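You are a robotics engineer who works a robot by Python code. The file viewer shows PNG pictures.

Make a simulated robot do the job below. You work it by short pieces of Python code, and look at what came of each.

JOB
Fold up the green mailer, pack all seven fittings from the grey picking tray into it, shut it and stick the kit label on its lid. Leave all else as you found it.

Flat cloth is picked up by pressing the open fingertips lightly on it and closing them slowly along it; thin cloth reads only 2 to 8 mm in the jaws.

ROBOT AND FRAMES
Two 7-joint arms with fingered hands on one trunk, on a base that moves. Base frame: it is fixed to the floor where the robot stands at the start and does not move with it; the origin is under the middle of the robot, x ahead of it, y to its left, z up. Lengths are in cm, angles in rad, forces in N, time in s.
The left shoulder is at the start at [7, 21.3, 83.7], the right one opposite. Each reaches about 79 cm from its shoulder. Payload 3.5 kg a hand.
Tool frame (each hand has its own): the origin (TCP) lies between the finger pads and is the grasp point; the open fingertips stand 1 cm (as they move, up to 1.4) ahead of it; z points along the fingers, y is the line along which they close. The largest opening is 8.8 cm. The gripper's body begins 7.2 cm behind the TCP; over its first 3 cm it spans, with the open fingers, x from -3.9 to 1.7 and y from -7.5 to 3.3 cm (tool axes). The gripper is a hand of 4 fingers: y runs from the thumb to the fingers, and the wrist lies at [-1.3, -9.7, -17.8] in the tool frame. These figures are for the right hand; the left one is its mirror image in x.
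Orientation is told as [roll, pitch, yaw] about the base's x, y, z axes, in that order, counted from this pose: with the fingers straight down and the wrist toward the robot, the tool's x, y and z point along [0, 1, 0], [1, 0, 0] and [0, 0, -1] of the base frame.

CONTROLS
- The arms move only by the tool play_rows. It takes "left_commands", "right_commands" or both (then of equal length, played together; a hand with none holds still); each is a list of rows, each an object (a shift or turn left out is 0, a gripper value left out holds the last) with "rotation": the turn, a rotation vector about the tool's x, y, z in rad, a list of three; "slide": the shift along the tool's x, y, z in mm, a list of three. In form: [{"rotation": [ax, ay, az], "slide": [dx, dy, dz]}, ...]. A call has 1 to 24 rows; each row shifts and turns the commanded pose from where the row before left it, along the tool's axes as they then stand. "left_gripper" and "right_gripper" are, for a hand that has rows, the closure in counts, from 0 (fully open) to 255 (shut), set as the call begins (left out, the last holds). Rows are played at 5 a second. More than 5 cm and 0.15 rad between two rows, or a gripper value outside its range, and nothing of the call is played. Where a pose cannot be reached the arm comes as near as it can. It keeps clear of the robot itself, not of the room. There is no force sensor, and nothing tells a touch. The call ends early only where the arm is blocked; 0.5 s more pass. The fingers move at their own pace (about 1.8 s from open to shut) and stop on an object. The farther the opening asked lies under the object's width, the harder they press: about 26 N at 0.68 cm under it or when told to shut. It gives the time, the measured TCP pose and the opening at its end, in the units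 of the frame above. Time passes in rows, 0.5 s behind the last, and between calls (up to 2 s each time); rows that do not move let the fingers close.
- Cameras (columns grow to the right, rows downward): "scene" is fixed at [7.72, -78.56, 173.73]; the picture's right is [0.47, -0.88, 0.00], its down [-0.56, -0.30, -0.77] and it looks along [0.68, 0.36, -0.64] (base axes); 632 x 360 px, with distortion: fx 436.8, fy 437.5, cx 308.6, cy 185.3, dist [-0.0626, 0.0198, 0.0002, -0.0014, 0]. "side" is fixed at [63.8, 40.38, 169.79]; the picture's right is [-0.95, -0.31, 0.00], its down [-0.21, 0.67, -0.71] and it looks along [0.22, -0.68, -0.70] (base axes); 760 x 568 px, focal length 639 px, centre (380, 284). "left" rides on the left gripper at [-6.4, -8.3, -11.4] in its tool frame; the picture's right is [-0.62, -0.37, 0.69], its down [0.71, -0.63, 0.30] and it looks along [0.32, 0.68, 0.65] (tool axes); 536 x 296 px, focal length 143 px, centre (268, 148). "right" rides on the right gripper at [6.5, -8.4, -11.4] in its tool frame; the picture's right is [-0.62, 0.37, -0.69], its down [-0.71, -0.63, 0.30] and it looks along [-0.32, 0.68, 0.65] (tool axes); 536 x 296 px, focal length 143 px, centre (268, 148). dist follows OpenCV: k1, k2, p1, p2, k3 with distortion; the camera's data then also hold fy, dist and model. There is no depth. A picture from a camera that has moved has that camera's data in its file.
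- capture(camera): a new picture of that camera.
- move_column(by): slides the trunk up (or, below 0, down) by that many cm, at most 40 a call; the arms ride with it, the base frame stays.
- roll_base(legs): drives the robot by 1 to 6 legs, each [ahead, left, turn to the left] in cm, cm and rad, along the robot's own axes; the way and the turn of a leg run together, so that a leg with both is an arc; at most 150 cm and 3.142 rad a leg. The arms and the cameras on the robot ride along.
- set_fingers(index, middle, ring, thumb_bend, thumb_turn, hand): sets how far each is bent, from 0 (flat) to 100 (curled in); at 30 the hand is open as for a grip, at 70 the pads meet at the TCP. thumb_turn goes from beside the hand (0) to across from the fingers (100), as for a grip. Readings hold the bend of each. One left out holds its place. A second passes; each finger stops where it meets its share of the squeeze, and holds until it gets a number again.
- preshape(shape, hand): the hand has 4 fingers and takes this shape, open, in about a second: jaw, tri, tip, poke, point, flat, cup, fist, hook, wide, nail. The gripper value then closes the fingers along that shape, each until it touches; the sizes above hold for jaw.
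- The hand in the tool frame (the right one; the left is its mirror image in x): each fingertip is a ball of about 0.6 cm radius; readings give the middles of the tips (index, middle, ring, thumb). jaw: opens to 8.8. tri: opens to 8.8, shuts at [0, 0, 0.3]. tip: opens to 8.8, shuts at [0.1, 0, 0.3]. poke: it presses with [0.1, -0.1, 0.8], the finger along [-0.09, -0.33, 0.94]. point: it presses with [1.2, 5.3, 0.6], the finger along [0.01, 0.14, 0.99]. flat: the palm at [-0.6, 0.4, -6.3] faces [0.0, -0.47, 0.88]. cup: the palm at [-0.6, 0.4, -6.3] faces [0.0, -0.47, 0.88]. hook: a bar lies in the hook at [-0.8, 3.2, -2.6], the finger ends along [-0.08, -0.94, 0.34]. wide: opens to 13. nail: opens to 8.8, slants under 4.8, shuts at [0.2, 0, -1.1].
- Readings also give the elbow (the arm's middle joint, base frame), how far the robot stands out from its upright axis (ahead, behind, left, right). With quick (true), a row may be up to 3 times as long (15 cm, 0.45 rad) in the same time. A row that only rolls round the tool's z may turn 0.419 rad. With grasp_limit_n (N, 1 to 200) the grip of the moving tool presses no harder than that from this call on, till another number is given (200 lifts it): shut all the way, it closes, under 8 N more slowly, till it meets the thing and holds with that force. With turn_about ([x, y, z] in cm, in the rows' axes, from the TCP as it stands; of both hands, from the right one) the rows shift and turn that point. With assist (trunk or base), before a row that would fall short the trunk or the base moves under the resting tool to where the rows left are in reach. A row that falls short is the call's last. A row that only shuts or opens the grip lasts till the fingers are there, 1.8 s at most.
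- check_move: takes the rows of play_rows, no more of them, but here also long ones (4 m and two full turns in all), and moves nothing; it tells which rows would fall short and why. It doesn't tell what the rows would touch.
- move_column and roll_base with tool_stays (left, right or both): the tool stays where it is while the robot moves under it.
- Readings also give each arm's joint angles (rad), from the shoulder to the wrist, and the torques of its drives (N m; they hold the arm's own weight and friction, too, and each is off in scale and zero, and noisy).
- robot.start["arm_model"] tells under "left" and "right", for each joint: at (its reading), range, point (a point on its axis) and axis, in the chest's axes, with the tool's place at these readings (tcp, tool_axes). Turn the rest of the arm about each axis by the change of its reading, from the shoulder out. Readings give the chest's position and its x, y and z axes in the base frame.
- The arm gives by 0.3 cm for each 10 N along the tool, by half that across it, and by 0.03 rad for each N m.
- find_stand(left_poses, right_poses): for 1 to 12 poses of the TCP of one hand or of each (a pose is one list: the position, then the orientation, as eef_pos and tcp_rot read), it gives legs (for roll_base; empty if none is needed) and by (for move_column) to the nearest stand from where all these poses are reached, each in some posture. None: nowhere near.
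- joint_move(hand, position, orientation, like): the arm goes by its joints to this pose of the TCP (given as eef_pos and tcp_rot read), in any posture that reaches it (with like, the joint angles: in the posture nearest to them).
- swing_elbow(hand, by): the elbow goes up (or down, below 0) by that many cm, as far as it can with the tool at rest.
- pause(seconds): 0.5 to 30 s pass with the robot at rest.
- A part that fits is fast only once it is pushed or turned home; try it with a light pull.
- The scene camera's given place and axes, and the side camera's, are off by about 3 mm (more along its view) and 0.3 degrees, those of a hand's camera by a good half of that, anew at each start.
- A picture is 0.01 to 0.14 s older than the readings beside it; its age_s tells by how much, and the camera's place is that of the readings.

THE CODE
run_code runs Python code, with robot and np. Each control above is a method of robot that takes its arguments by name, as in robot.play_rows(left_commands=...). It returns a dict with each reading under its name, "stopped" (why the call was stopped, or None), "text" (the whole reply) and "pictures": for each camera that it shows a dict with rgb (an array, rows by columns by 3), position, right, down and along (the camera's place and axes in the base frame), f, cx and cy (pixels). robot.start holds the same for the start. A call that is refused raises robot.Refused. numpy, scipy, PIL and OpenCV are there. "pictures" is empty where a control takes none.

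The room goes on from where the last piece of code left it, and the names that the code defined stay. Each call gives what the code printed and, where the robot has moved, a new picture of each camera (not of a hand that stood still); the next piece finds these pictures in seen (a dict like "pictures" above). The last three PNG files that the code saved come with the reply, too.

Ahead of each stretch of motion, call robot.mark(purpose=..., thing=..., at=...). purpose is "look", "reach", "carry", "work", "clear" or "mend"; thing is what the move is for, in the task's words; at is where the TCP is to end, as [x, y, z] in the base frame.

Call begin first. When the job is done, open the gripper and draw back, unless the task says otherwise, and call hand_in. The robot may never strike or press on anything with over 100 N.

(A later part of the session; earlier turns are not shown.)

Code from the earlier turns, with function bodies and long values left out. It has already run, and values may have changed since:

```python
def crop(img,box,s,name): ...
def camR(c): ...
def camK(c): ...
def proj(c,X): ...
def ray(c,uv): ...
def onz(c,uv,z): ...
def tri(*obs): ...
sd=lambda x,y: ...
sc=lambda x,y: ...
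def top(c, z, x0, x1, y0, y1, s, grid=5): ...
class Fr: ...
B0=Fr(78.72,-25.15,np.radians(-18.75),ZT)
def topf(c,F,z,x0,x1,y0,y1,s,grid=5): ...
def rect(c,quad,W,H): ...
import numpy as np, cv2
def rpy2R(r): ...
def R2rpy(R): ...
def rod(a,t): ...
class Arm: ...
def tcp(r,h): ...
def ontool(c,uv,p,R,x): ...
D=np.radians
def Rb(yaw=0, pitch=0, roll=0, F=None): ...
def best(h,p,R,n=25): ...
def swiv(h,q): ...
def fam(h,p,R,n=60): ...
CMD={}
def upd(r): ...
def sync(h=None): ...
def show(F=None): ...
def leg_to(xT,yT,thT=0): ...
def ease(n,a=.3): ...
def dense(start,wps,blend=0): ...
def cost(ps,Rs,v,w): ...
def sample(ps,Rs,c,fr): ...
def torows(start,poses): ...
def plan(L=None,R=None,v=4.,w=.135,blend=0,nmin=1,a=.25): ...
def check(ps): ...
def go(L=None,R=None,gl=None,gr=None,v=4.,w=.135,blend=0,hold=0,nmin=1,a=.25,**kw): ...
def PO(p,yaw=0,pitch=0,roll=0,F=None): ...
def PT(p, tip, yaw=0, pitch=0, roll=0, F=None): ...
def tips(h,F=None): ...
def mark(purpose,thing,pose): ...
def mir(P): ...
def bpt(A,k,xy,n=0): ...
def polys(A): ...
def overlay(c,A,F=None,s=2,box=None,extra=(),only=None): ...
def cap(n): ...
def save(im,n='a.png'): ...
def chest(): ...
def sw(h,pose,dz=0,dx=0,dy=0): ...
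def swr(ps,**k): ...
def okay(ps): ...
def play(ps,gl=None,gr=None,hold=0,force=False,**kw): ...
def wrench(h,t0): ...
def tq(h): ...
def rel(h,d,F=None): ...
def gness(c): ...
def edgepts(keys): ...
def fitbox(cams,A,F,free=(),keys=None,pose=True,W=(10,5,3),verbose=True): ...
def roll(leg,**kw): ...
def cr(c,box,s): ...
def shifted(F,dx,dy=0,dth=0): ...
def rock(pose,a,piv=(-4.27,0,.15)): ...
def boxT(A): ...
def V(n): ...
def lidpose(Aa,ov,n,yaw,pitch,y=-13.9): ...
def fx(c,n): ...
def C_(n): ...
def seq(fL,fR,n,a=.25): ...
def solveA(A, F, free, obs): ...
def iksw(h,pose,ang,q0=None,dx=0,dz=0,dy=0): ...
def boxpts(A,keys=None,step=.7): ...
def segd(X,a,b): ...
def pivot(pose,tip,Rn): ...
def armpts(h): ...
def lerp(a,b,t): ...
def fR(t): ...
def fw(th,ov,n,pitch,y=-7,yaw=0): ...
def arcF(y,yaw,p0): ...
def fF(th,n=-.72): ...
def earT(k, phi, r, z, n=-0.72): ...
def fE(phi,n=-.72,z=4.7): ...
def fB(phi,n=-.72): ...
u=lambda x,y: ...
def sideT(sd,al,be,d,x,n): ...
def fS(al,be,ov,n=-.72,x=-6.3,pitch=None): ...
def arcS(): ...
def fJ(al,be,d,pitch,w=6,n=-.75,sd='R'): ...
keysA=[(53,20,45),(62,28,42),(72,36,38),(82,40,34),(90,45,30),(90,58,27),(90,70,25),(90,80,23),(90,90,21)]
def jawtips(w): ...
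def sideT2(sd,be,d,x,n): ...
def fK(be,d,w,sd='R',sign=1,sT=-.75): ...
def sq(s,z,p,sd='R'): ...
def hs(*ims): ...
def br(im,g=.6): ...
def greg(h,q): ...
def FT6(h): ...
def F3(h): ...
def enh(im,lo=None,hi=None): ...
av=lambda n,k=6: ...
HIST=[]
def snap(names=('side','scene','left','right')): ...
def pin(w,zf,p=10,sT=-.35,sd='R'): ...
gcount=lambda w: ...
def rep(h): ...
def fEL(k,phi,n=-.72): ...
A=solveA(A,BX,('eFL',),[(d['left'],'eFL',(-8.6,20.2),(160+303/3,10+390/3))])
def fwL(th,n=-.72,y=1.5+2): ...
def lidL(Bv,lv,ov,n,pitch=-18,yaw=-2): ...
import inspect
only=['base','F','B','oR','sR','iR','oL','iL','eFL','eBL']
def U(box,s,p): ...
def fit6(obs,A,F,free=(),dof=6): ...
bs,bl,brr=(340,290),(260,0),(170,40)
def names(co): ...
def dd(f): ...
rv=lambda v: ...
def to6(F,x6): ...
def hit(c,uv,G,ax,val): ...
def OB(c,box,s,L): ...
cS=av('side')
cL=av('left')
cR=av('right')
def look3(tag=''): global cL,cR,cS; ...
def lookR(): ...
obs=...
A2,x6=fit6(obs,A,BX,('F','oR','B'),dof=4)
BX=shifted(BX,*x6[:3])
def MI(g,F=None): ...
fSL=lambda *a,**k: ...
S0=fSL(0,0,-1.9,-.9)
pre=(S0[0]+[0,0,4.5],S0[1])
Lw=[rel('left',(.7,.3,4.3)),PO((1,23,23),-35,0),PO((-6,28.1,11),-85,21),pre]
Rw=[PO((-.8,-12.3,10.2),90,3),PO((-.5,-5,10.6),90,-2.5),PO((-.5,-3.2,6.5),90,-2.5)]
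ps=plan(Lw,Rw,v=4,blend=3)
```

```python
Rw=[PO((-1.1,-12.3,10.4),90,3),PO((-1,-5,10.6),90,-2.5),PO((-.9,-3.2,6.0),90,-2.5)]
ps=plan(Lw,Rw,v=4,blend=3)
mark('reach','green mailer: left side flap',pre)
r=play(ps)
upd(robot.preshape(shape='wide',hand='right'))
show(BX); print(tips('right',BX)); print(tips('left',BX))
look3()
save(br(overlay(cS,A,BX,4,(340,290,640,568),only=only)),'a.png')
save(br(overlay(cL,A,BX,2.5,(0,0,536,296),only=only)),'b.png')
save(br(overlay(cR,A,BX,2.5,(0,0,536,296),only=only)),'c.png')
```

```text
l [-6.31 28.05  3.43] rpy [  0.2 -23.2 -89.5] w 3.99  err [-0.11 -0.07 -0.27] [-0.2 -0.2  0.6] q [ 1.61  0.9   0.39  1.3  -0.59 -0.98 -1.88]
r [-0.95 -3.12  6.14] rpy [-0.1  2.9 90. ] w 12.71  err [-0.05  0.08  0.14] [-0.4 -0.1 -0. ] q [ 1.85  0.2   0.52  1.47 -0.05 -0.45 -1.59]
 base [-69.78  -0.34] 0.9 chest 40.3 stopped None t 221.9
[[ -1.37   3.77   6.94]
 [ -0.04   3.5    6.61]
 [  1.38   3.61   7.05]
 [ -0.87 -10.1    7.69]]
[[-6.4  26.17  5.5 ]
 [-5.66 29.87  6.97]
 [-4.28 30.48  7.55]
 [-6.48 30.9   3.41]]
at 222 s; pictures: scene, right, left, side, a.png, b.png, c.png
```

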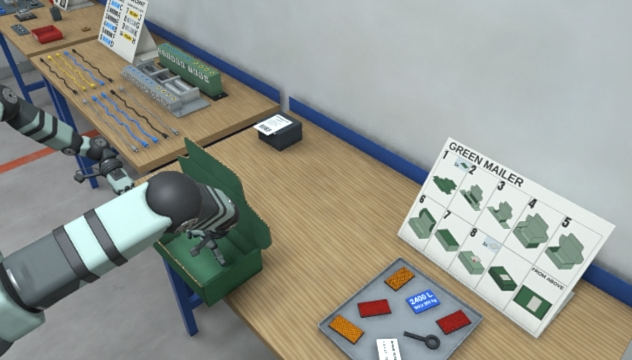

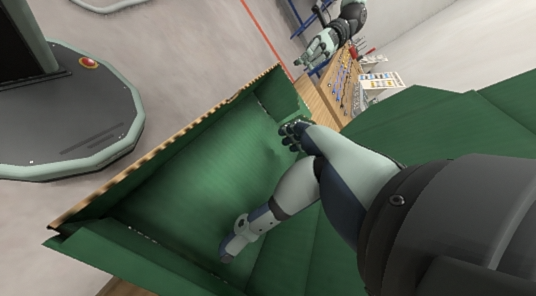

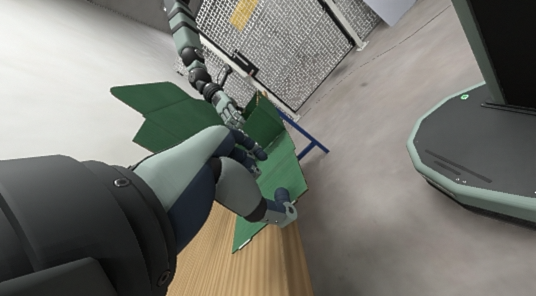

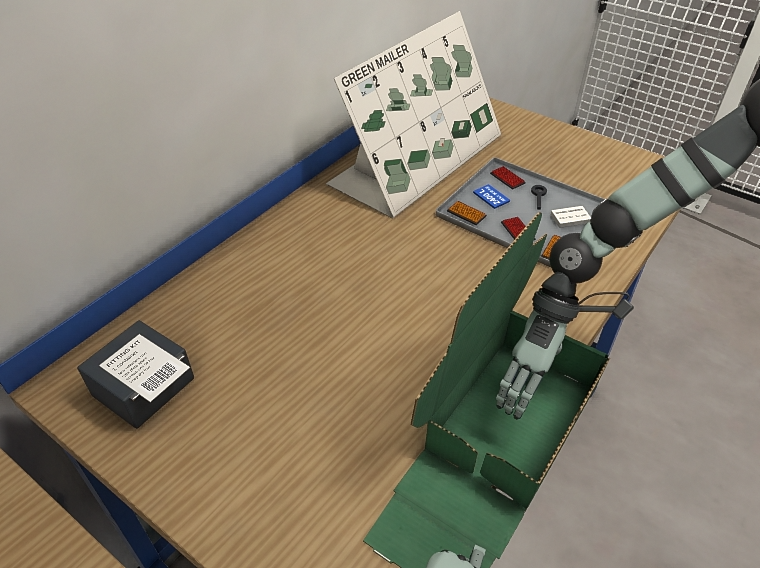

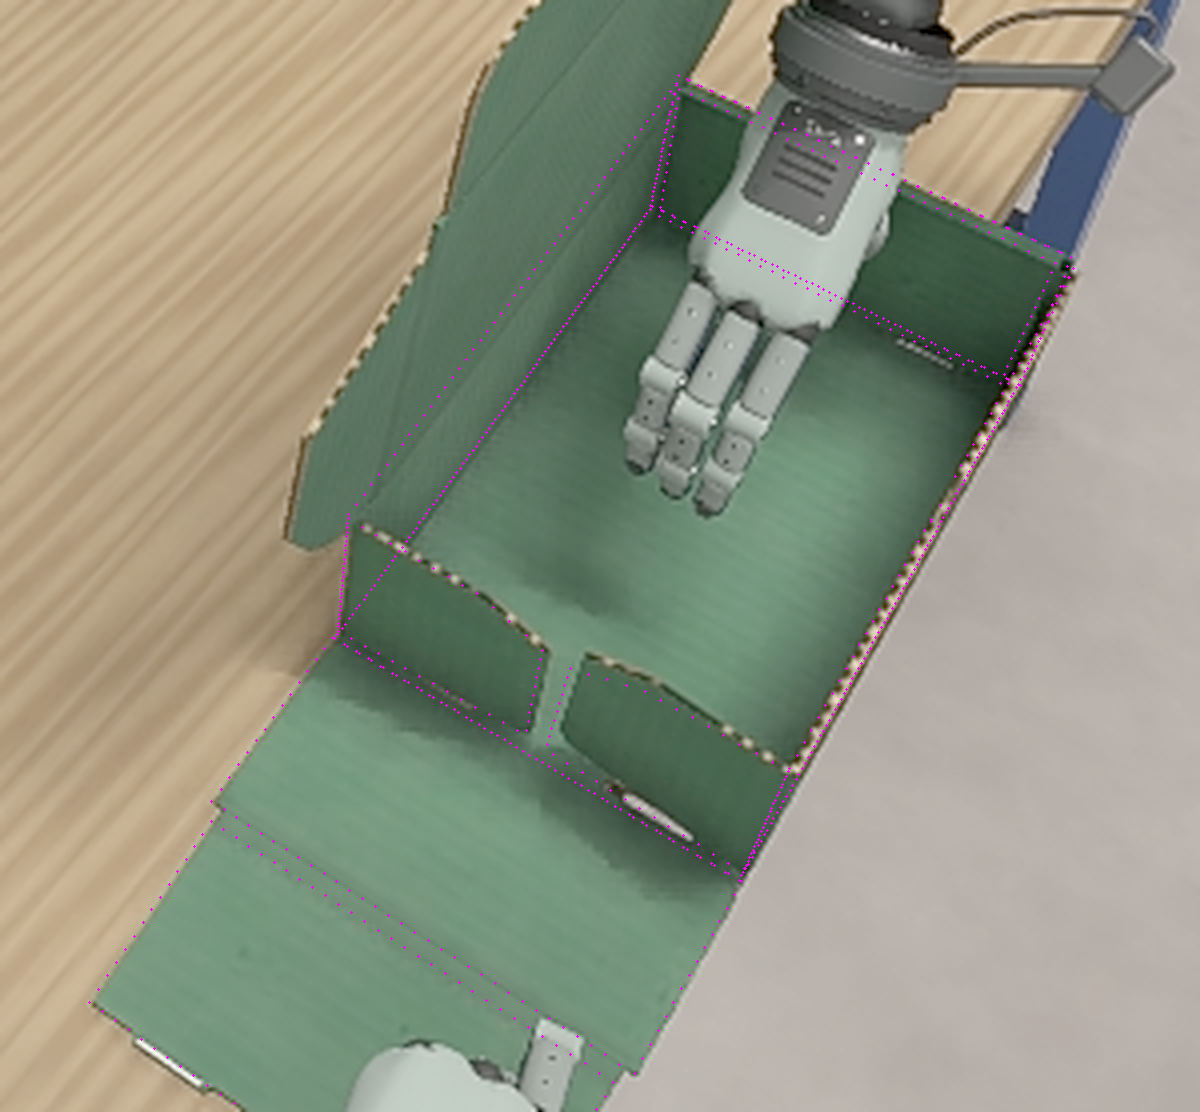

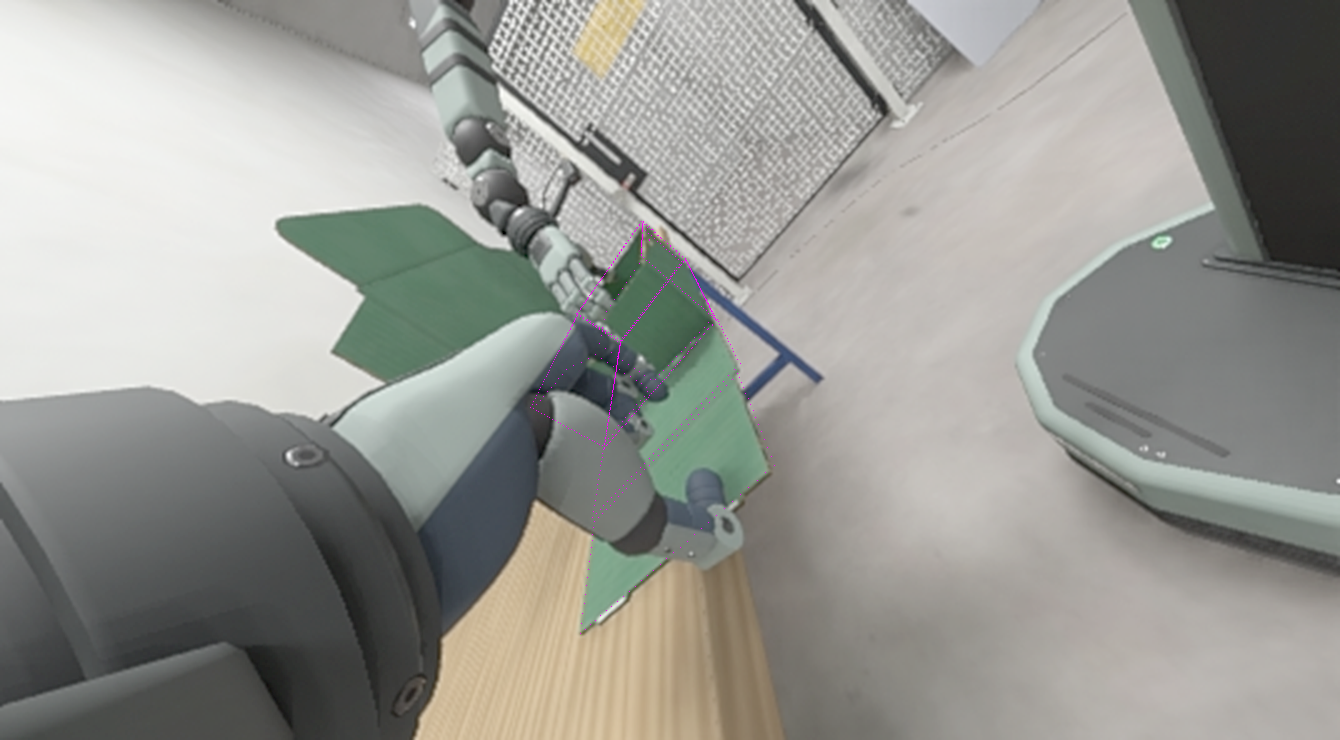

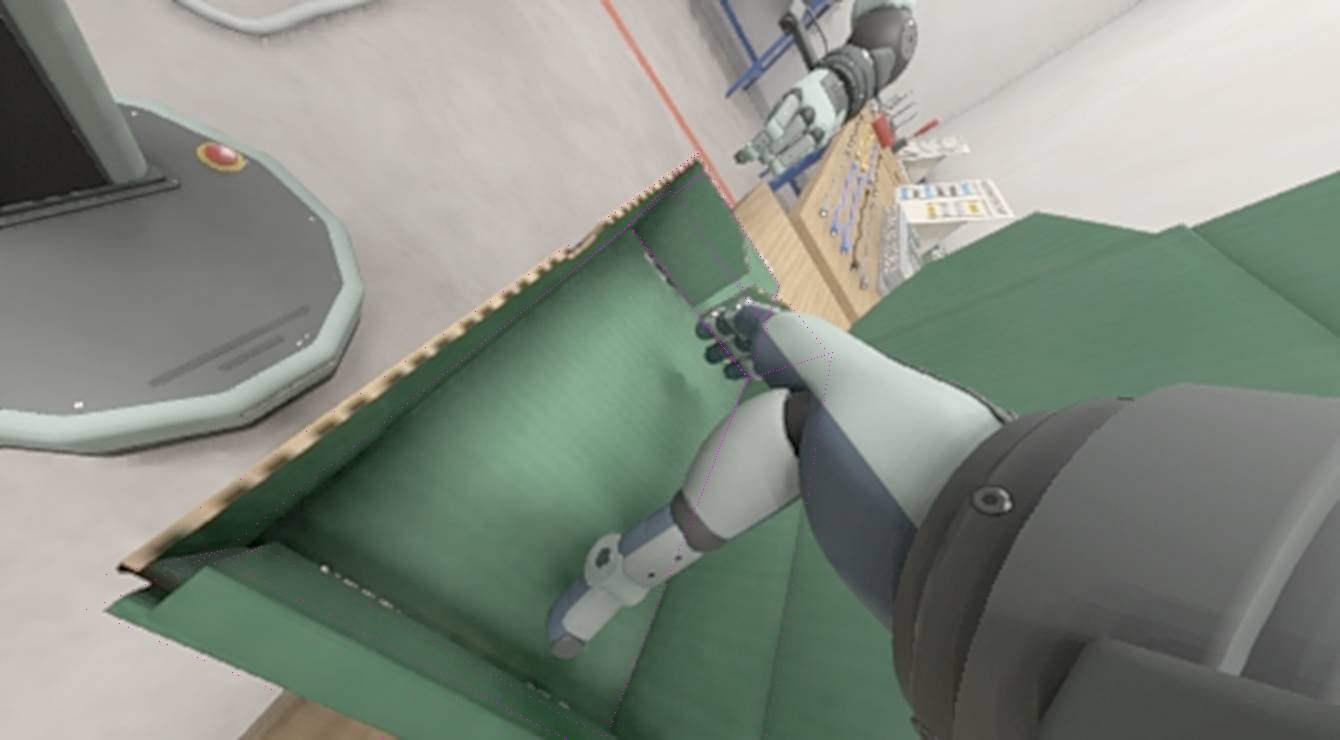

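```python
S0=fSL(0,0,-1.9,-.9); S1=fSL(0,0,.85,-.9)
mark('reach','green mailer: left side flap',S1)
ps=plan([S0,S1],[PO((-.9,-3.2,1.2),90,-2.5),PO((-.9,-3.2,-1.15),90,-2.5)],v=1.3,blend=.7)
print(len(ps['left']))
r=play(ps)
show(BX); print(tips('right',BX),F3('right')); print(tips('left',BX),F3('left'))
look3()
save(br(overlay(cS,A,BX,4,(340,290,640,568),only=only)),'a.png')
save(br(overlay(cL,A,BX,5,(180,60,380,280),only=only)),'b.png')
arcL=[MI(g) for g in arcS()]
ps=plan(arcL,None,v=2.5); print(len(ps['left']),okay(ps))
```

```text
7
l [-6.4  25.1  -0.66] rpy [  0.3 -23.1 -89.5] w 3.99  err [-0.2  -0.26  0.14] [-0.1 -0.3  0.6] q [ 1.43  0.82  0.49  1.2  -0.63 -0.92 -1.87]
r [-0.91 -3.05 -0.37] rpy [-0.6  0.1 90.2] w 12.92  err [-0.01  0.15  0.78] [ 2.4 -0.6  0.2] q [ 1.65  0.18  0.5   1.29 -0.14 -0.44 -1.65]
 base [-69.78  -0.34] 0.9 chest 40.3 stopped None t 224.6
[[ -1.49   4.     0.73]
 [ -0.04   4.27   0.81]
 [  1.37   4.03   1.07]
 [ -0.87 -10.13   0.92]] [-2.55 -2.03 20.41]
[[-6.48 23.22  1.4 ]
 [-5.75 26.92  2.89]
 [-4.37 27.52  3.47]
 [-6.57 27.96 -0.67]] [0.22 0.76 0.86]
15 (True, 'every row is in reach')
at 225 s; pictures: scene, right, left, side, a.png, b.png
```

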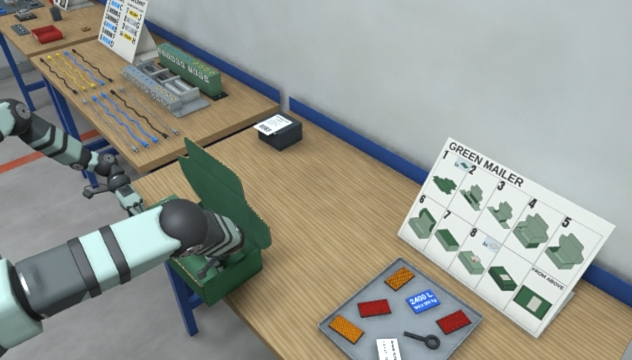

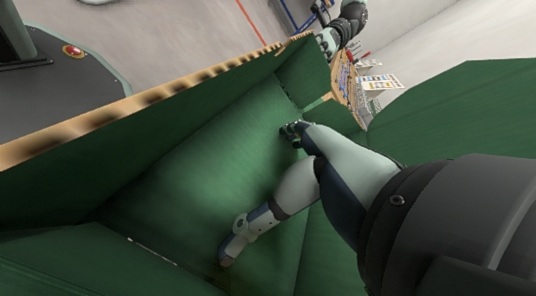

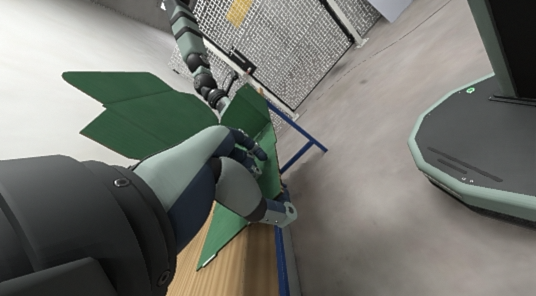

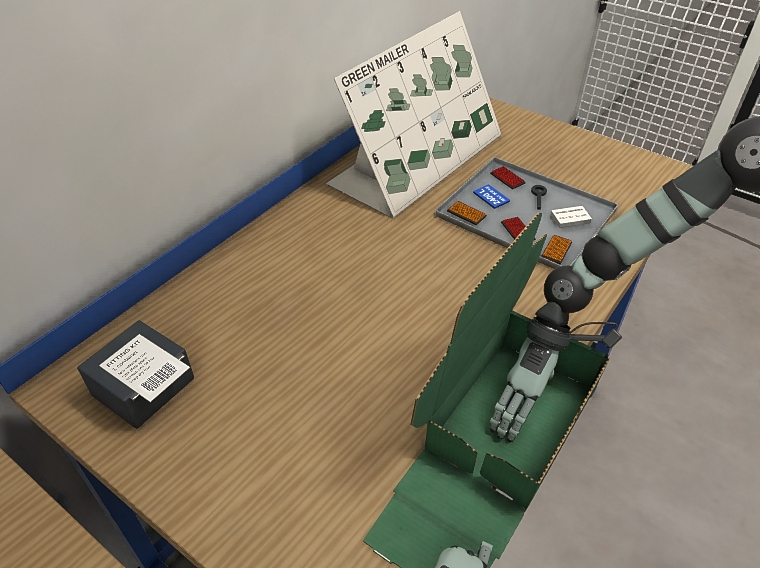

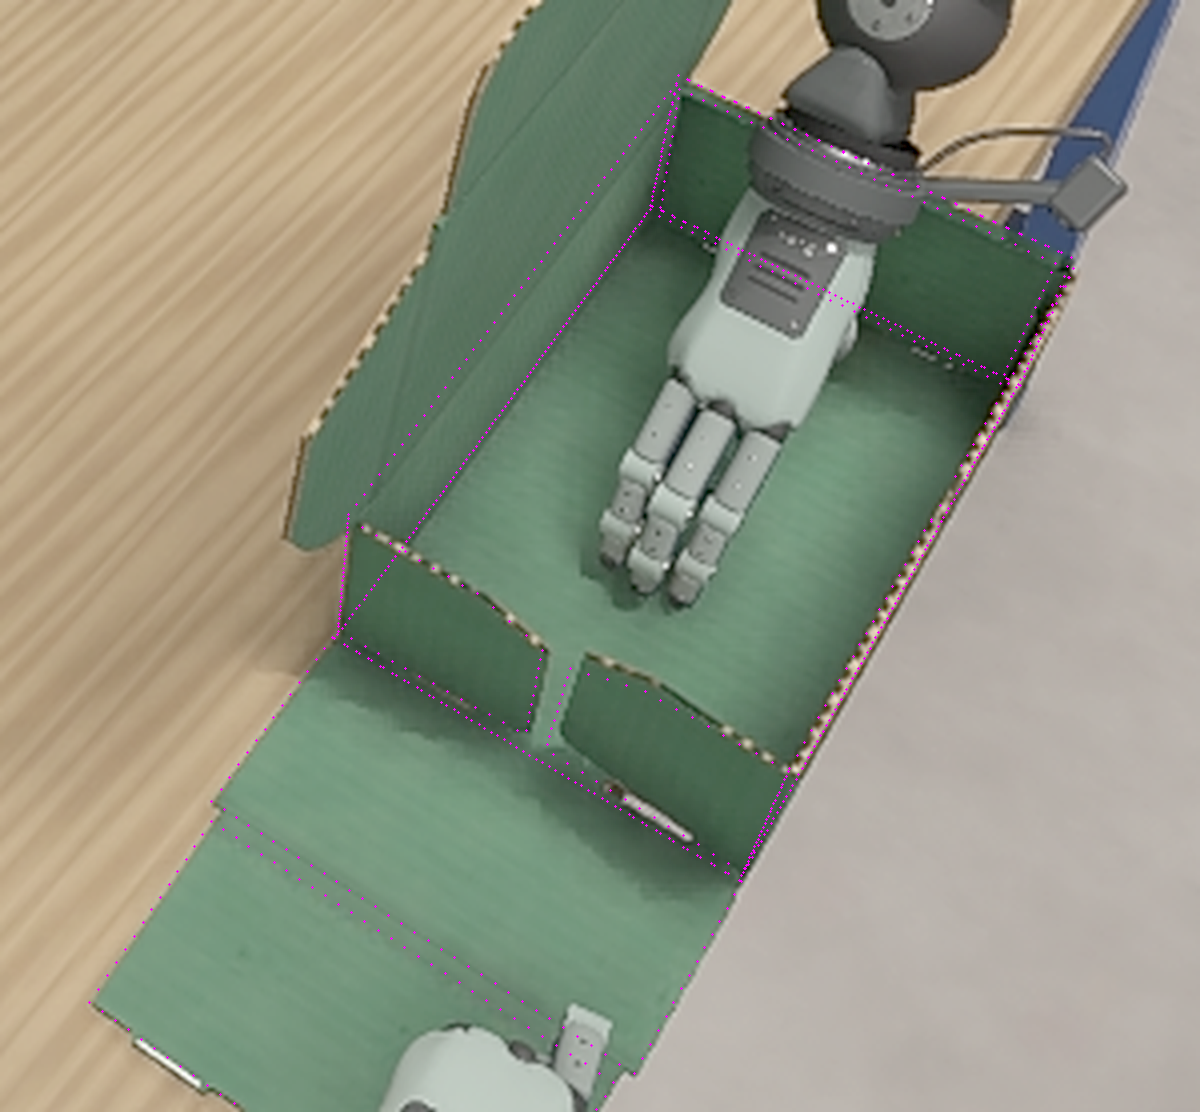

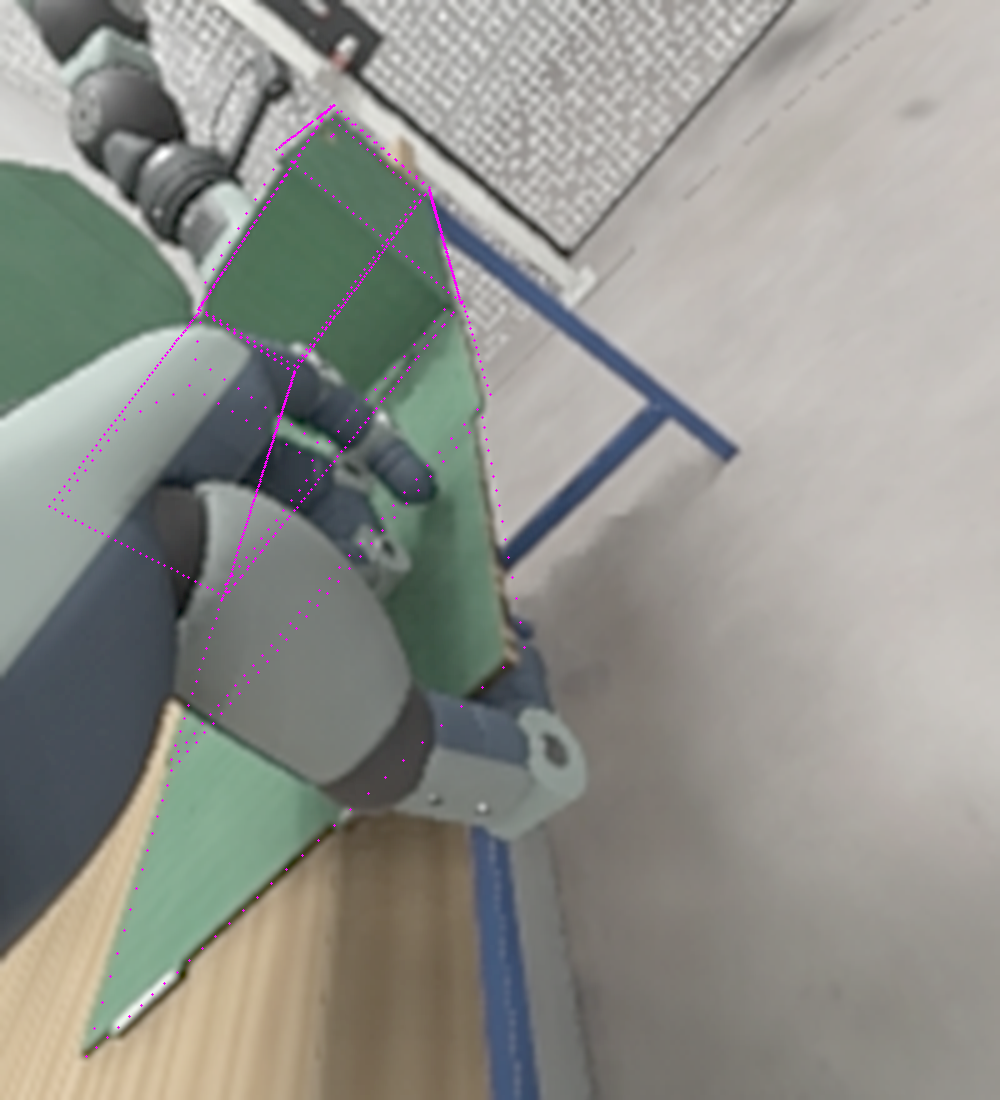

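```python
h0=HIST[-2]
obs=OB(h0['side'],bs,4,[('dL',(22.9,18.68),(287,540)),('dL',(28.9,18.68),(305,437)),('lid',(32,11.75),(447,215)),('B',(16.05,12.58),(352,530))])
obs+=OB(h0['left'],(0,0),2.5,[('dL',(28.9,18.68),(333,352)),('lid',(32,11.75),(360,289))])
obs+=OB(h0['right'],(0,0),2.5,[('dL',(28.9,18.68),(1038,213)),('lid',(32,11.75),(1187,226))])
A2=solveA(A,BX,['B','lid','dL'],obs)
for xy in[(16.6,13.3),(17.5,14.8),(19.5,16.7),(22.9,18.68),(28.9,18.68),(22,11.75),(24,11.75)]: print(xy,bpt(A2,'dL',xy).round(2))
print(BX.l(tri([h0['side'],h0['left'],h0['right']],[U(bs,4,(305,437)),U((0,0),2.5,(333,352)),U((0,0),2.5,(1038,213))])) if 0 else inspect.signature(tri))
save(br(overlay(cS,A2,BX,4,(380,190,640,468))),'a.png')
save(br(overlay(cL,A2,BX,4,(40,40,340,296))),'b.png')
```

```text
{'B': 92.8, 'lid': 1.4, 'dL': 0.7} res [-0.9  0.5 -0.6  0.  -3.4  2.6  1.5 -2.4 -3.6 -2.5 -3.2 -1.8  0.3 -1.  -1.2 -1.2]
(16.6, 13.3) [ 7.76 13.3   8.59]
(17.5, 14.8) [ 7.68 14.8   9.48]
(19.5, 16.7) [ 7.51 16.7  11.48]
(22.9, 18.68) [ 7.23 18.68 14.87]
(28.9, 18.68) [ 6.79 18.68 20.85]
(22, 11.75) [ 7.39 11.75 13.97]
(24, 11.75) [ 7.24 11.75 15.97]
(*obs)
at 225 s; pictures: a.png, b.png
```

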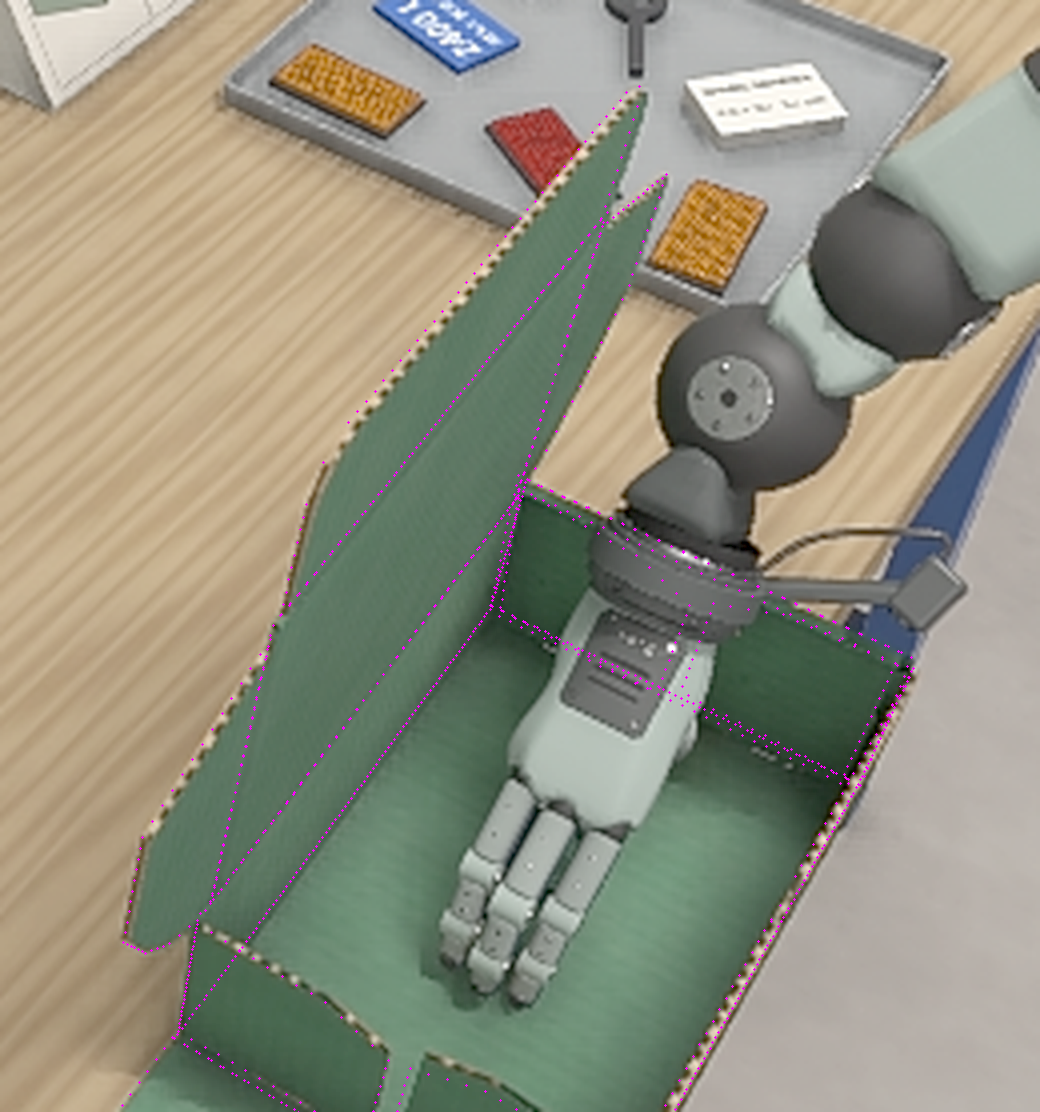

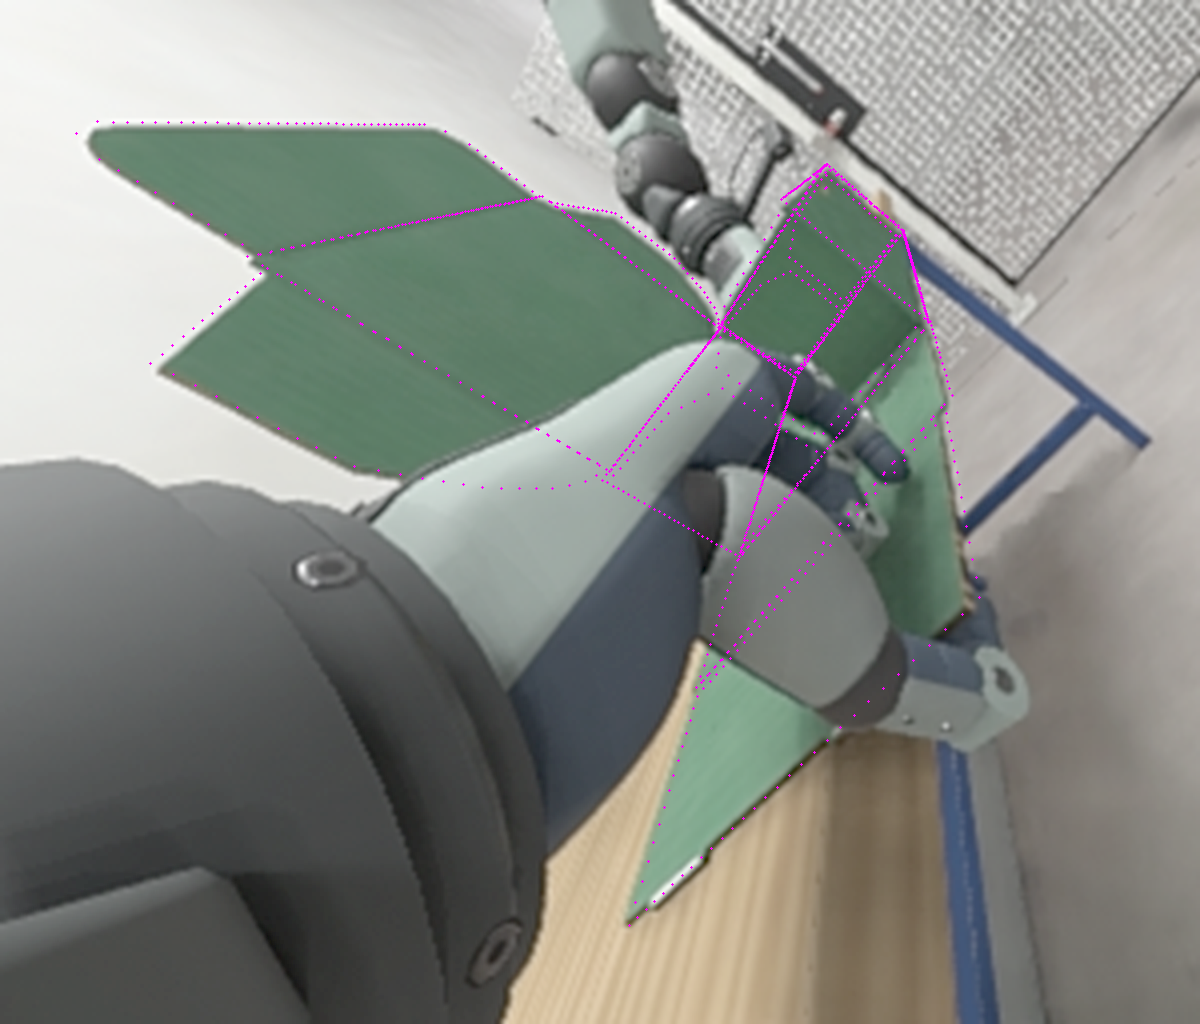

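```python
R_hold=CMD['right']; piv=np.array([.6,0,.9-.8])   # commanded pose lies 0.8 below the real one
def tiltR(a):
    Q=BX.R@rod([0,1,0],D(a))@BX.R.T; o=BX.w(piv); return o+Q@(R_hold[0]-o),Q@R_hold[1]
for a in(0,14,16): g=tiltR(a); print(a,BX.l(g[0]),BX.l(g[0]+g[1]@[-1.3,-9.7,-17.8]))
arcL=[MI(g) for g in arcS()]
ps=plan(arcL[:9],[tiltR(a) for a in(5,10,15)],v=2.2); print(len(ps['left']),okay(ps))
mark('work','green mailer: left side wall',arcL[8])
r=play(ps)
show(BX); print(tips('right',BX),F3('right')); print(tips('left',BX),F3('left'))
look3(); A.update(oL=40,sL=17,iL=17,B=91,lid=-2)
save(br(overlay(cS,A,BX,3.2,(360,190,660,568))),'a.png')
save(br(overlay(cL,A,BX,3,(40,0,400,296))),'b.png')
save(br(overlay(cR,A,BX,2.5,(0,0,536,296))),'c.png')
```

```text
0 [-0.9  -3.2  -1.15] [  0.4  -12.11  17.06]
14 [-1.16 -3.2  -0.75] [  4.51 -12.11  16.6 ]
16 [-1.19 -3.2  -0.69] [  5.08 -12.11  16.45]
8 (True, 'every row is in reach')
l [-5.71 18.8  10.67] rpy [  0.4  -7.3 -89.6] w 4.15  err [ 0.07 -0.14 -0.02] [-0.3 -0.4  0.5] q [ 2.09  0.64  0.22  1.77 -0.26 -0.56 -1.83]
r [-0.95 -2.96  0.06] rpy [14.2  0.  91. ] w 12.92  err [0.22 0.24 0.78] [ 2.4 -0.8  0.3] q [ 1.52  0.12  0.56  0.96 -0.1  -0.85 -1.52]
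 base [-69.78  -0.33] 0.9 chest 40.7 stopped None t 227.2
[[-1.32  4.09  1.27]
 [ 0.08  4.17  1.08]
 [ 1.45  4.07  0.97]
 [-0.59 -9.98  1.33]] [ 0.71  3.93 18.41]
[[-5.81 16.43 12.14]
 [-5.07 19.58 14.58]
 [-3.69 20.01 15.3 ]
 [-5.83 21.53 11.56]] [-0.38  1.91  1.24]
at 227 s; pictures: scene, right, left, side, a.png, b.png, c.png
```

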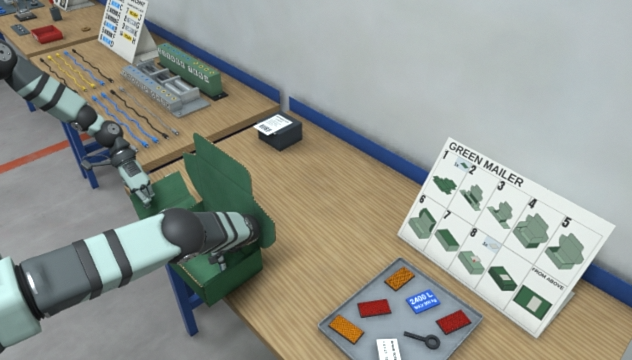

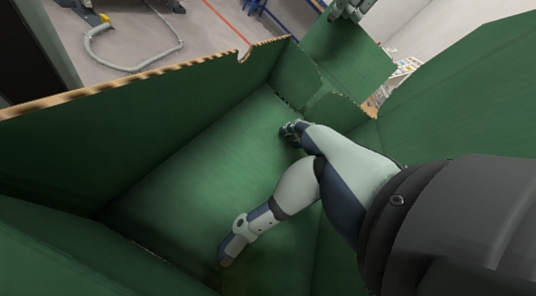

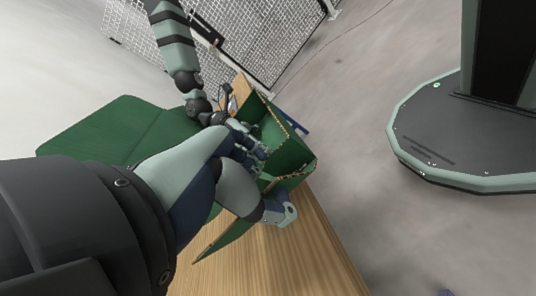

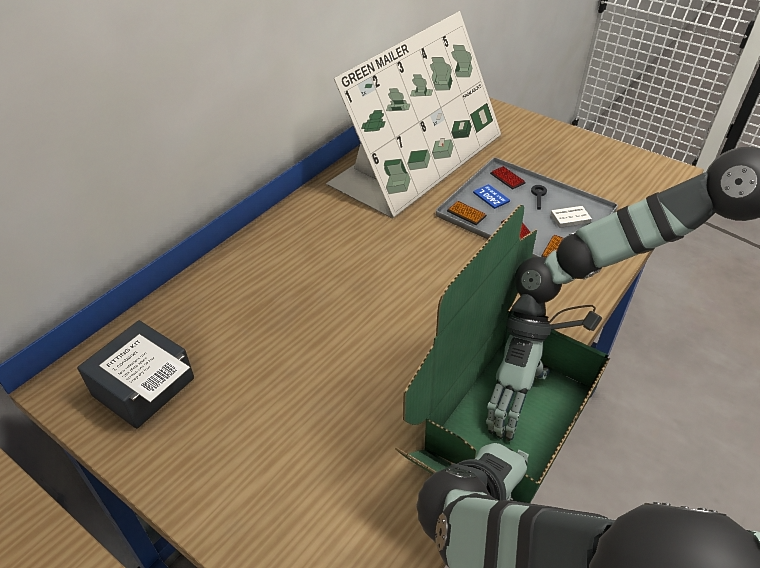

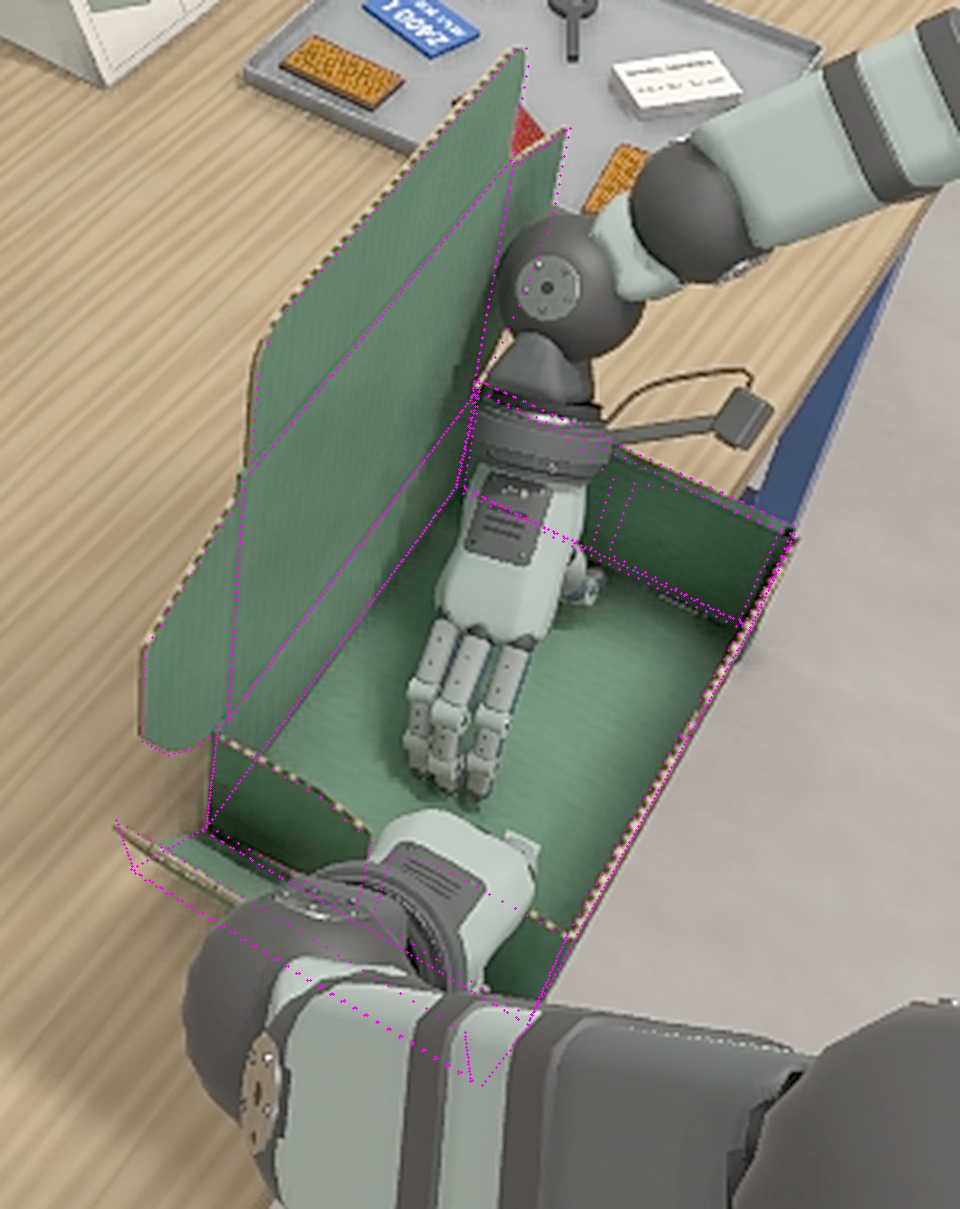

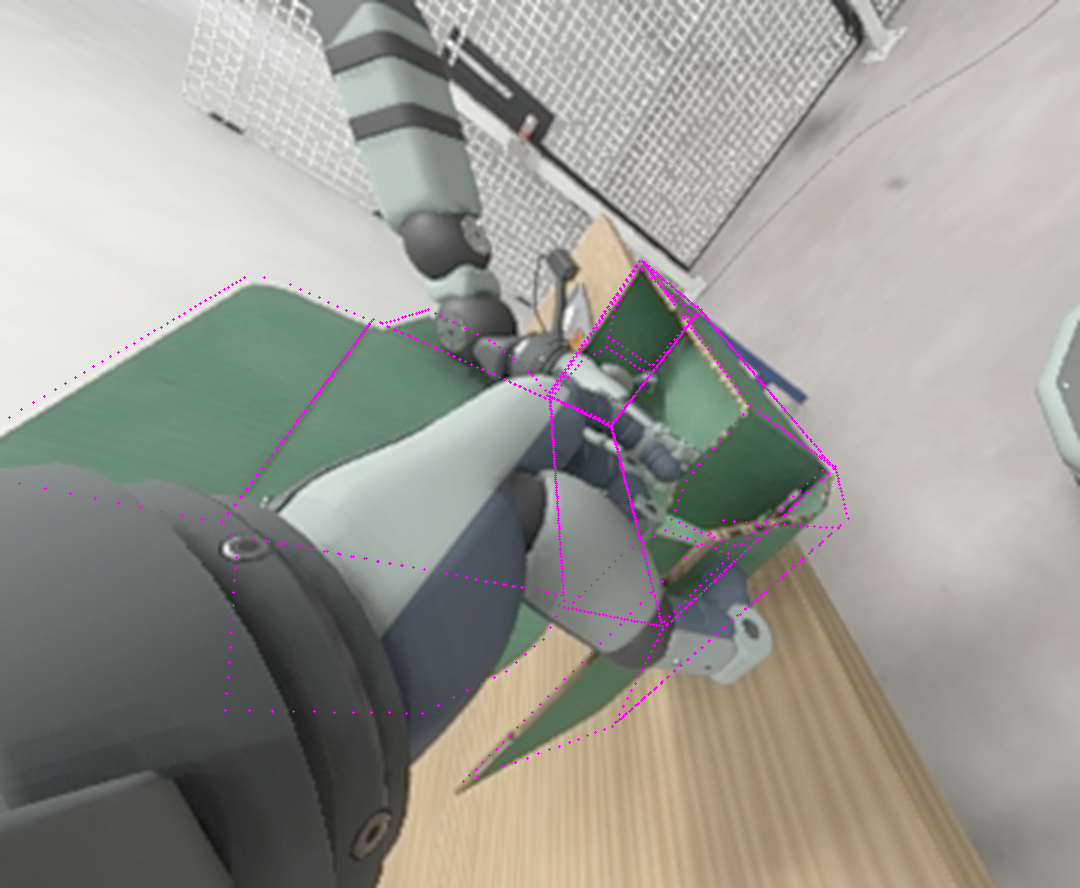

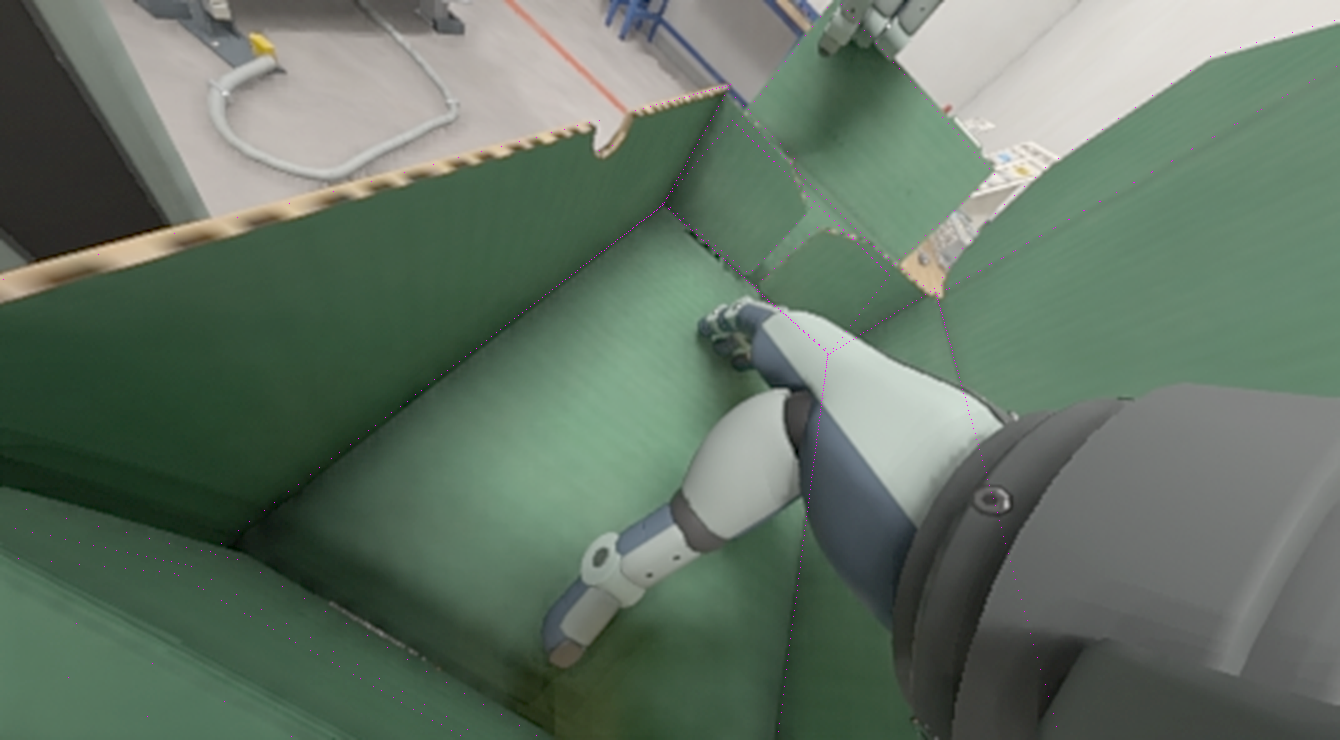

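```python
ps=plan(arcL[9:],[tiltR(17)],v=2.2)
n=len(ps['left']); ps['right']=[tiltR(15+2*min(1,(i+1)/2)) for i in range(n)]
print(n,okay(ps))
mark('work','green mailer: left side wall',arcL[-1])
r=play(ps)
print(tips('right',BX),F3('right')); print(tips('left',BX),F3('left'))
look3(); A.update(oL=90,sL=29,iL=29,B=91,lid=-5)
save(br(overlay(cS,A,BX,3.2,(360,190,660,568))),'a.png')
save(br(overlay(cL,A,BX,3,(40,0,400,296))),'b.png')
save(br(overlay(cR,A,BX,4,(200,0,500,200))),'c.png')
```

```text
9 (True, 'every row is in reach')
[[-1.26  4.11  1.33]
 [ 0.13  4.17  0.9 ]
 [ 1.63  4.29  0.77]
 [-0.54 -9.96  1.34]] [ 0.13  4.32 18.62]
[[-3.7   2.43 13.28]
 [-2.96  5.48 15.83]
 [-1.58  5.88 16.57]
 [-3.83  7.61 12.88]] [0.4  1.54 2.15]
at 229 s; pictures: scene, left, side, a.png, b.png, c.png
```

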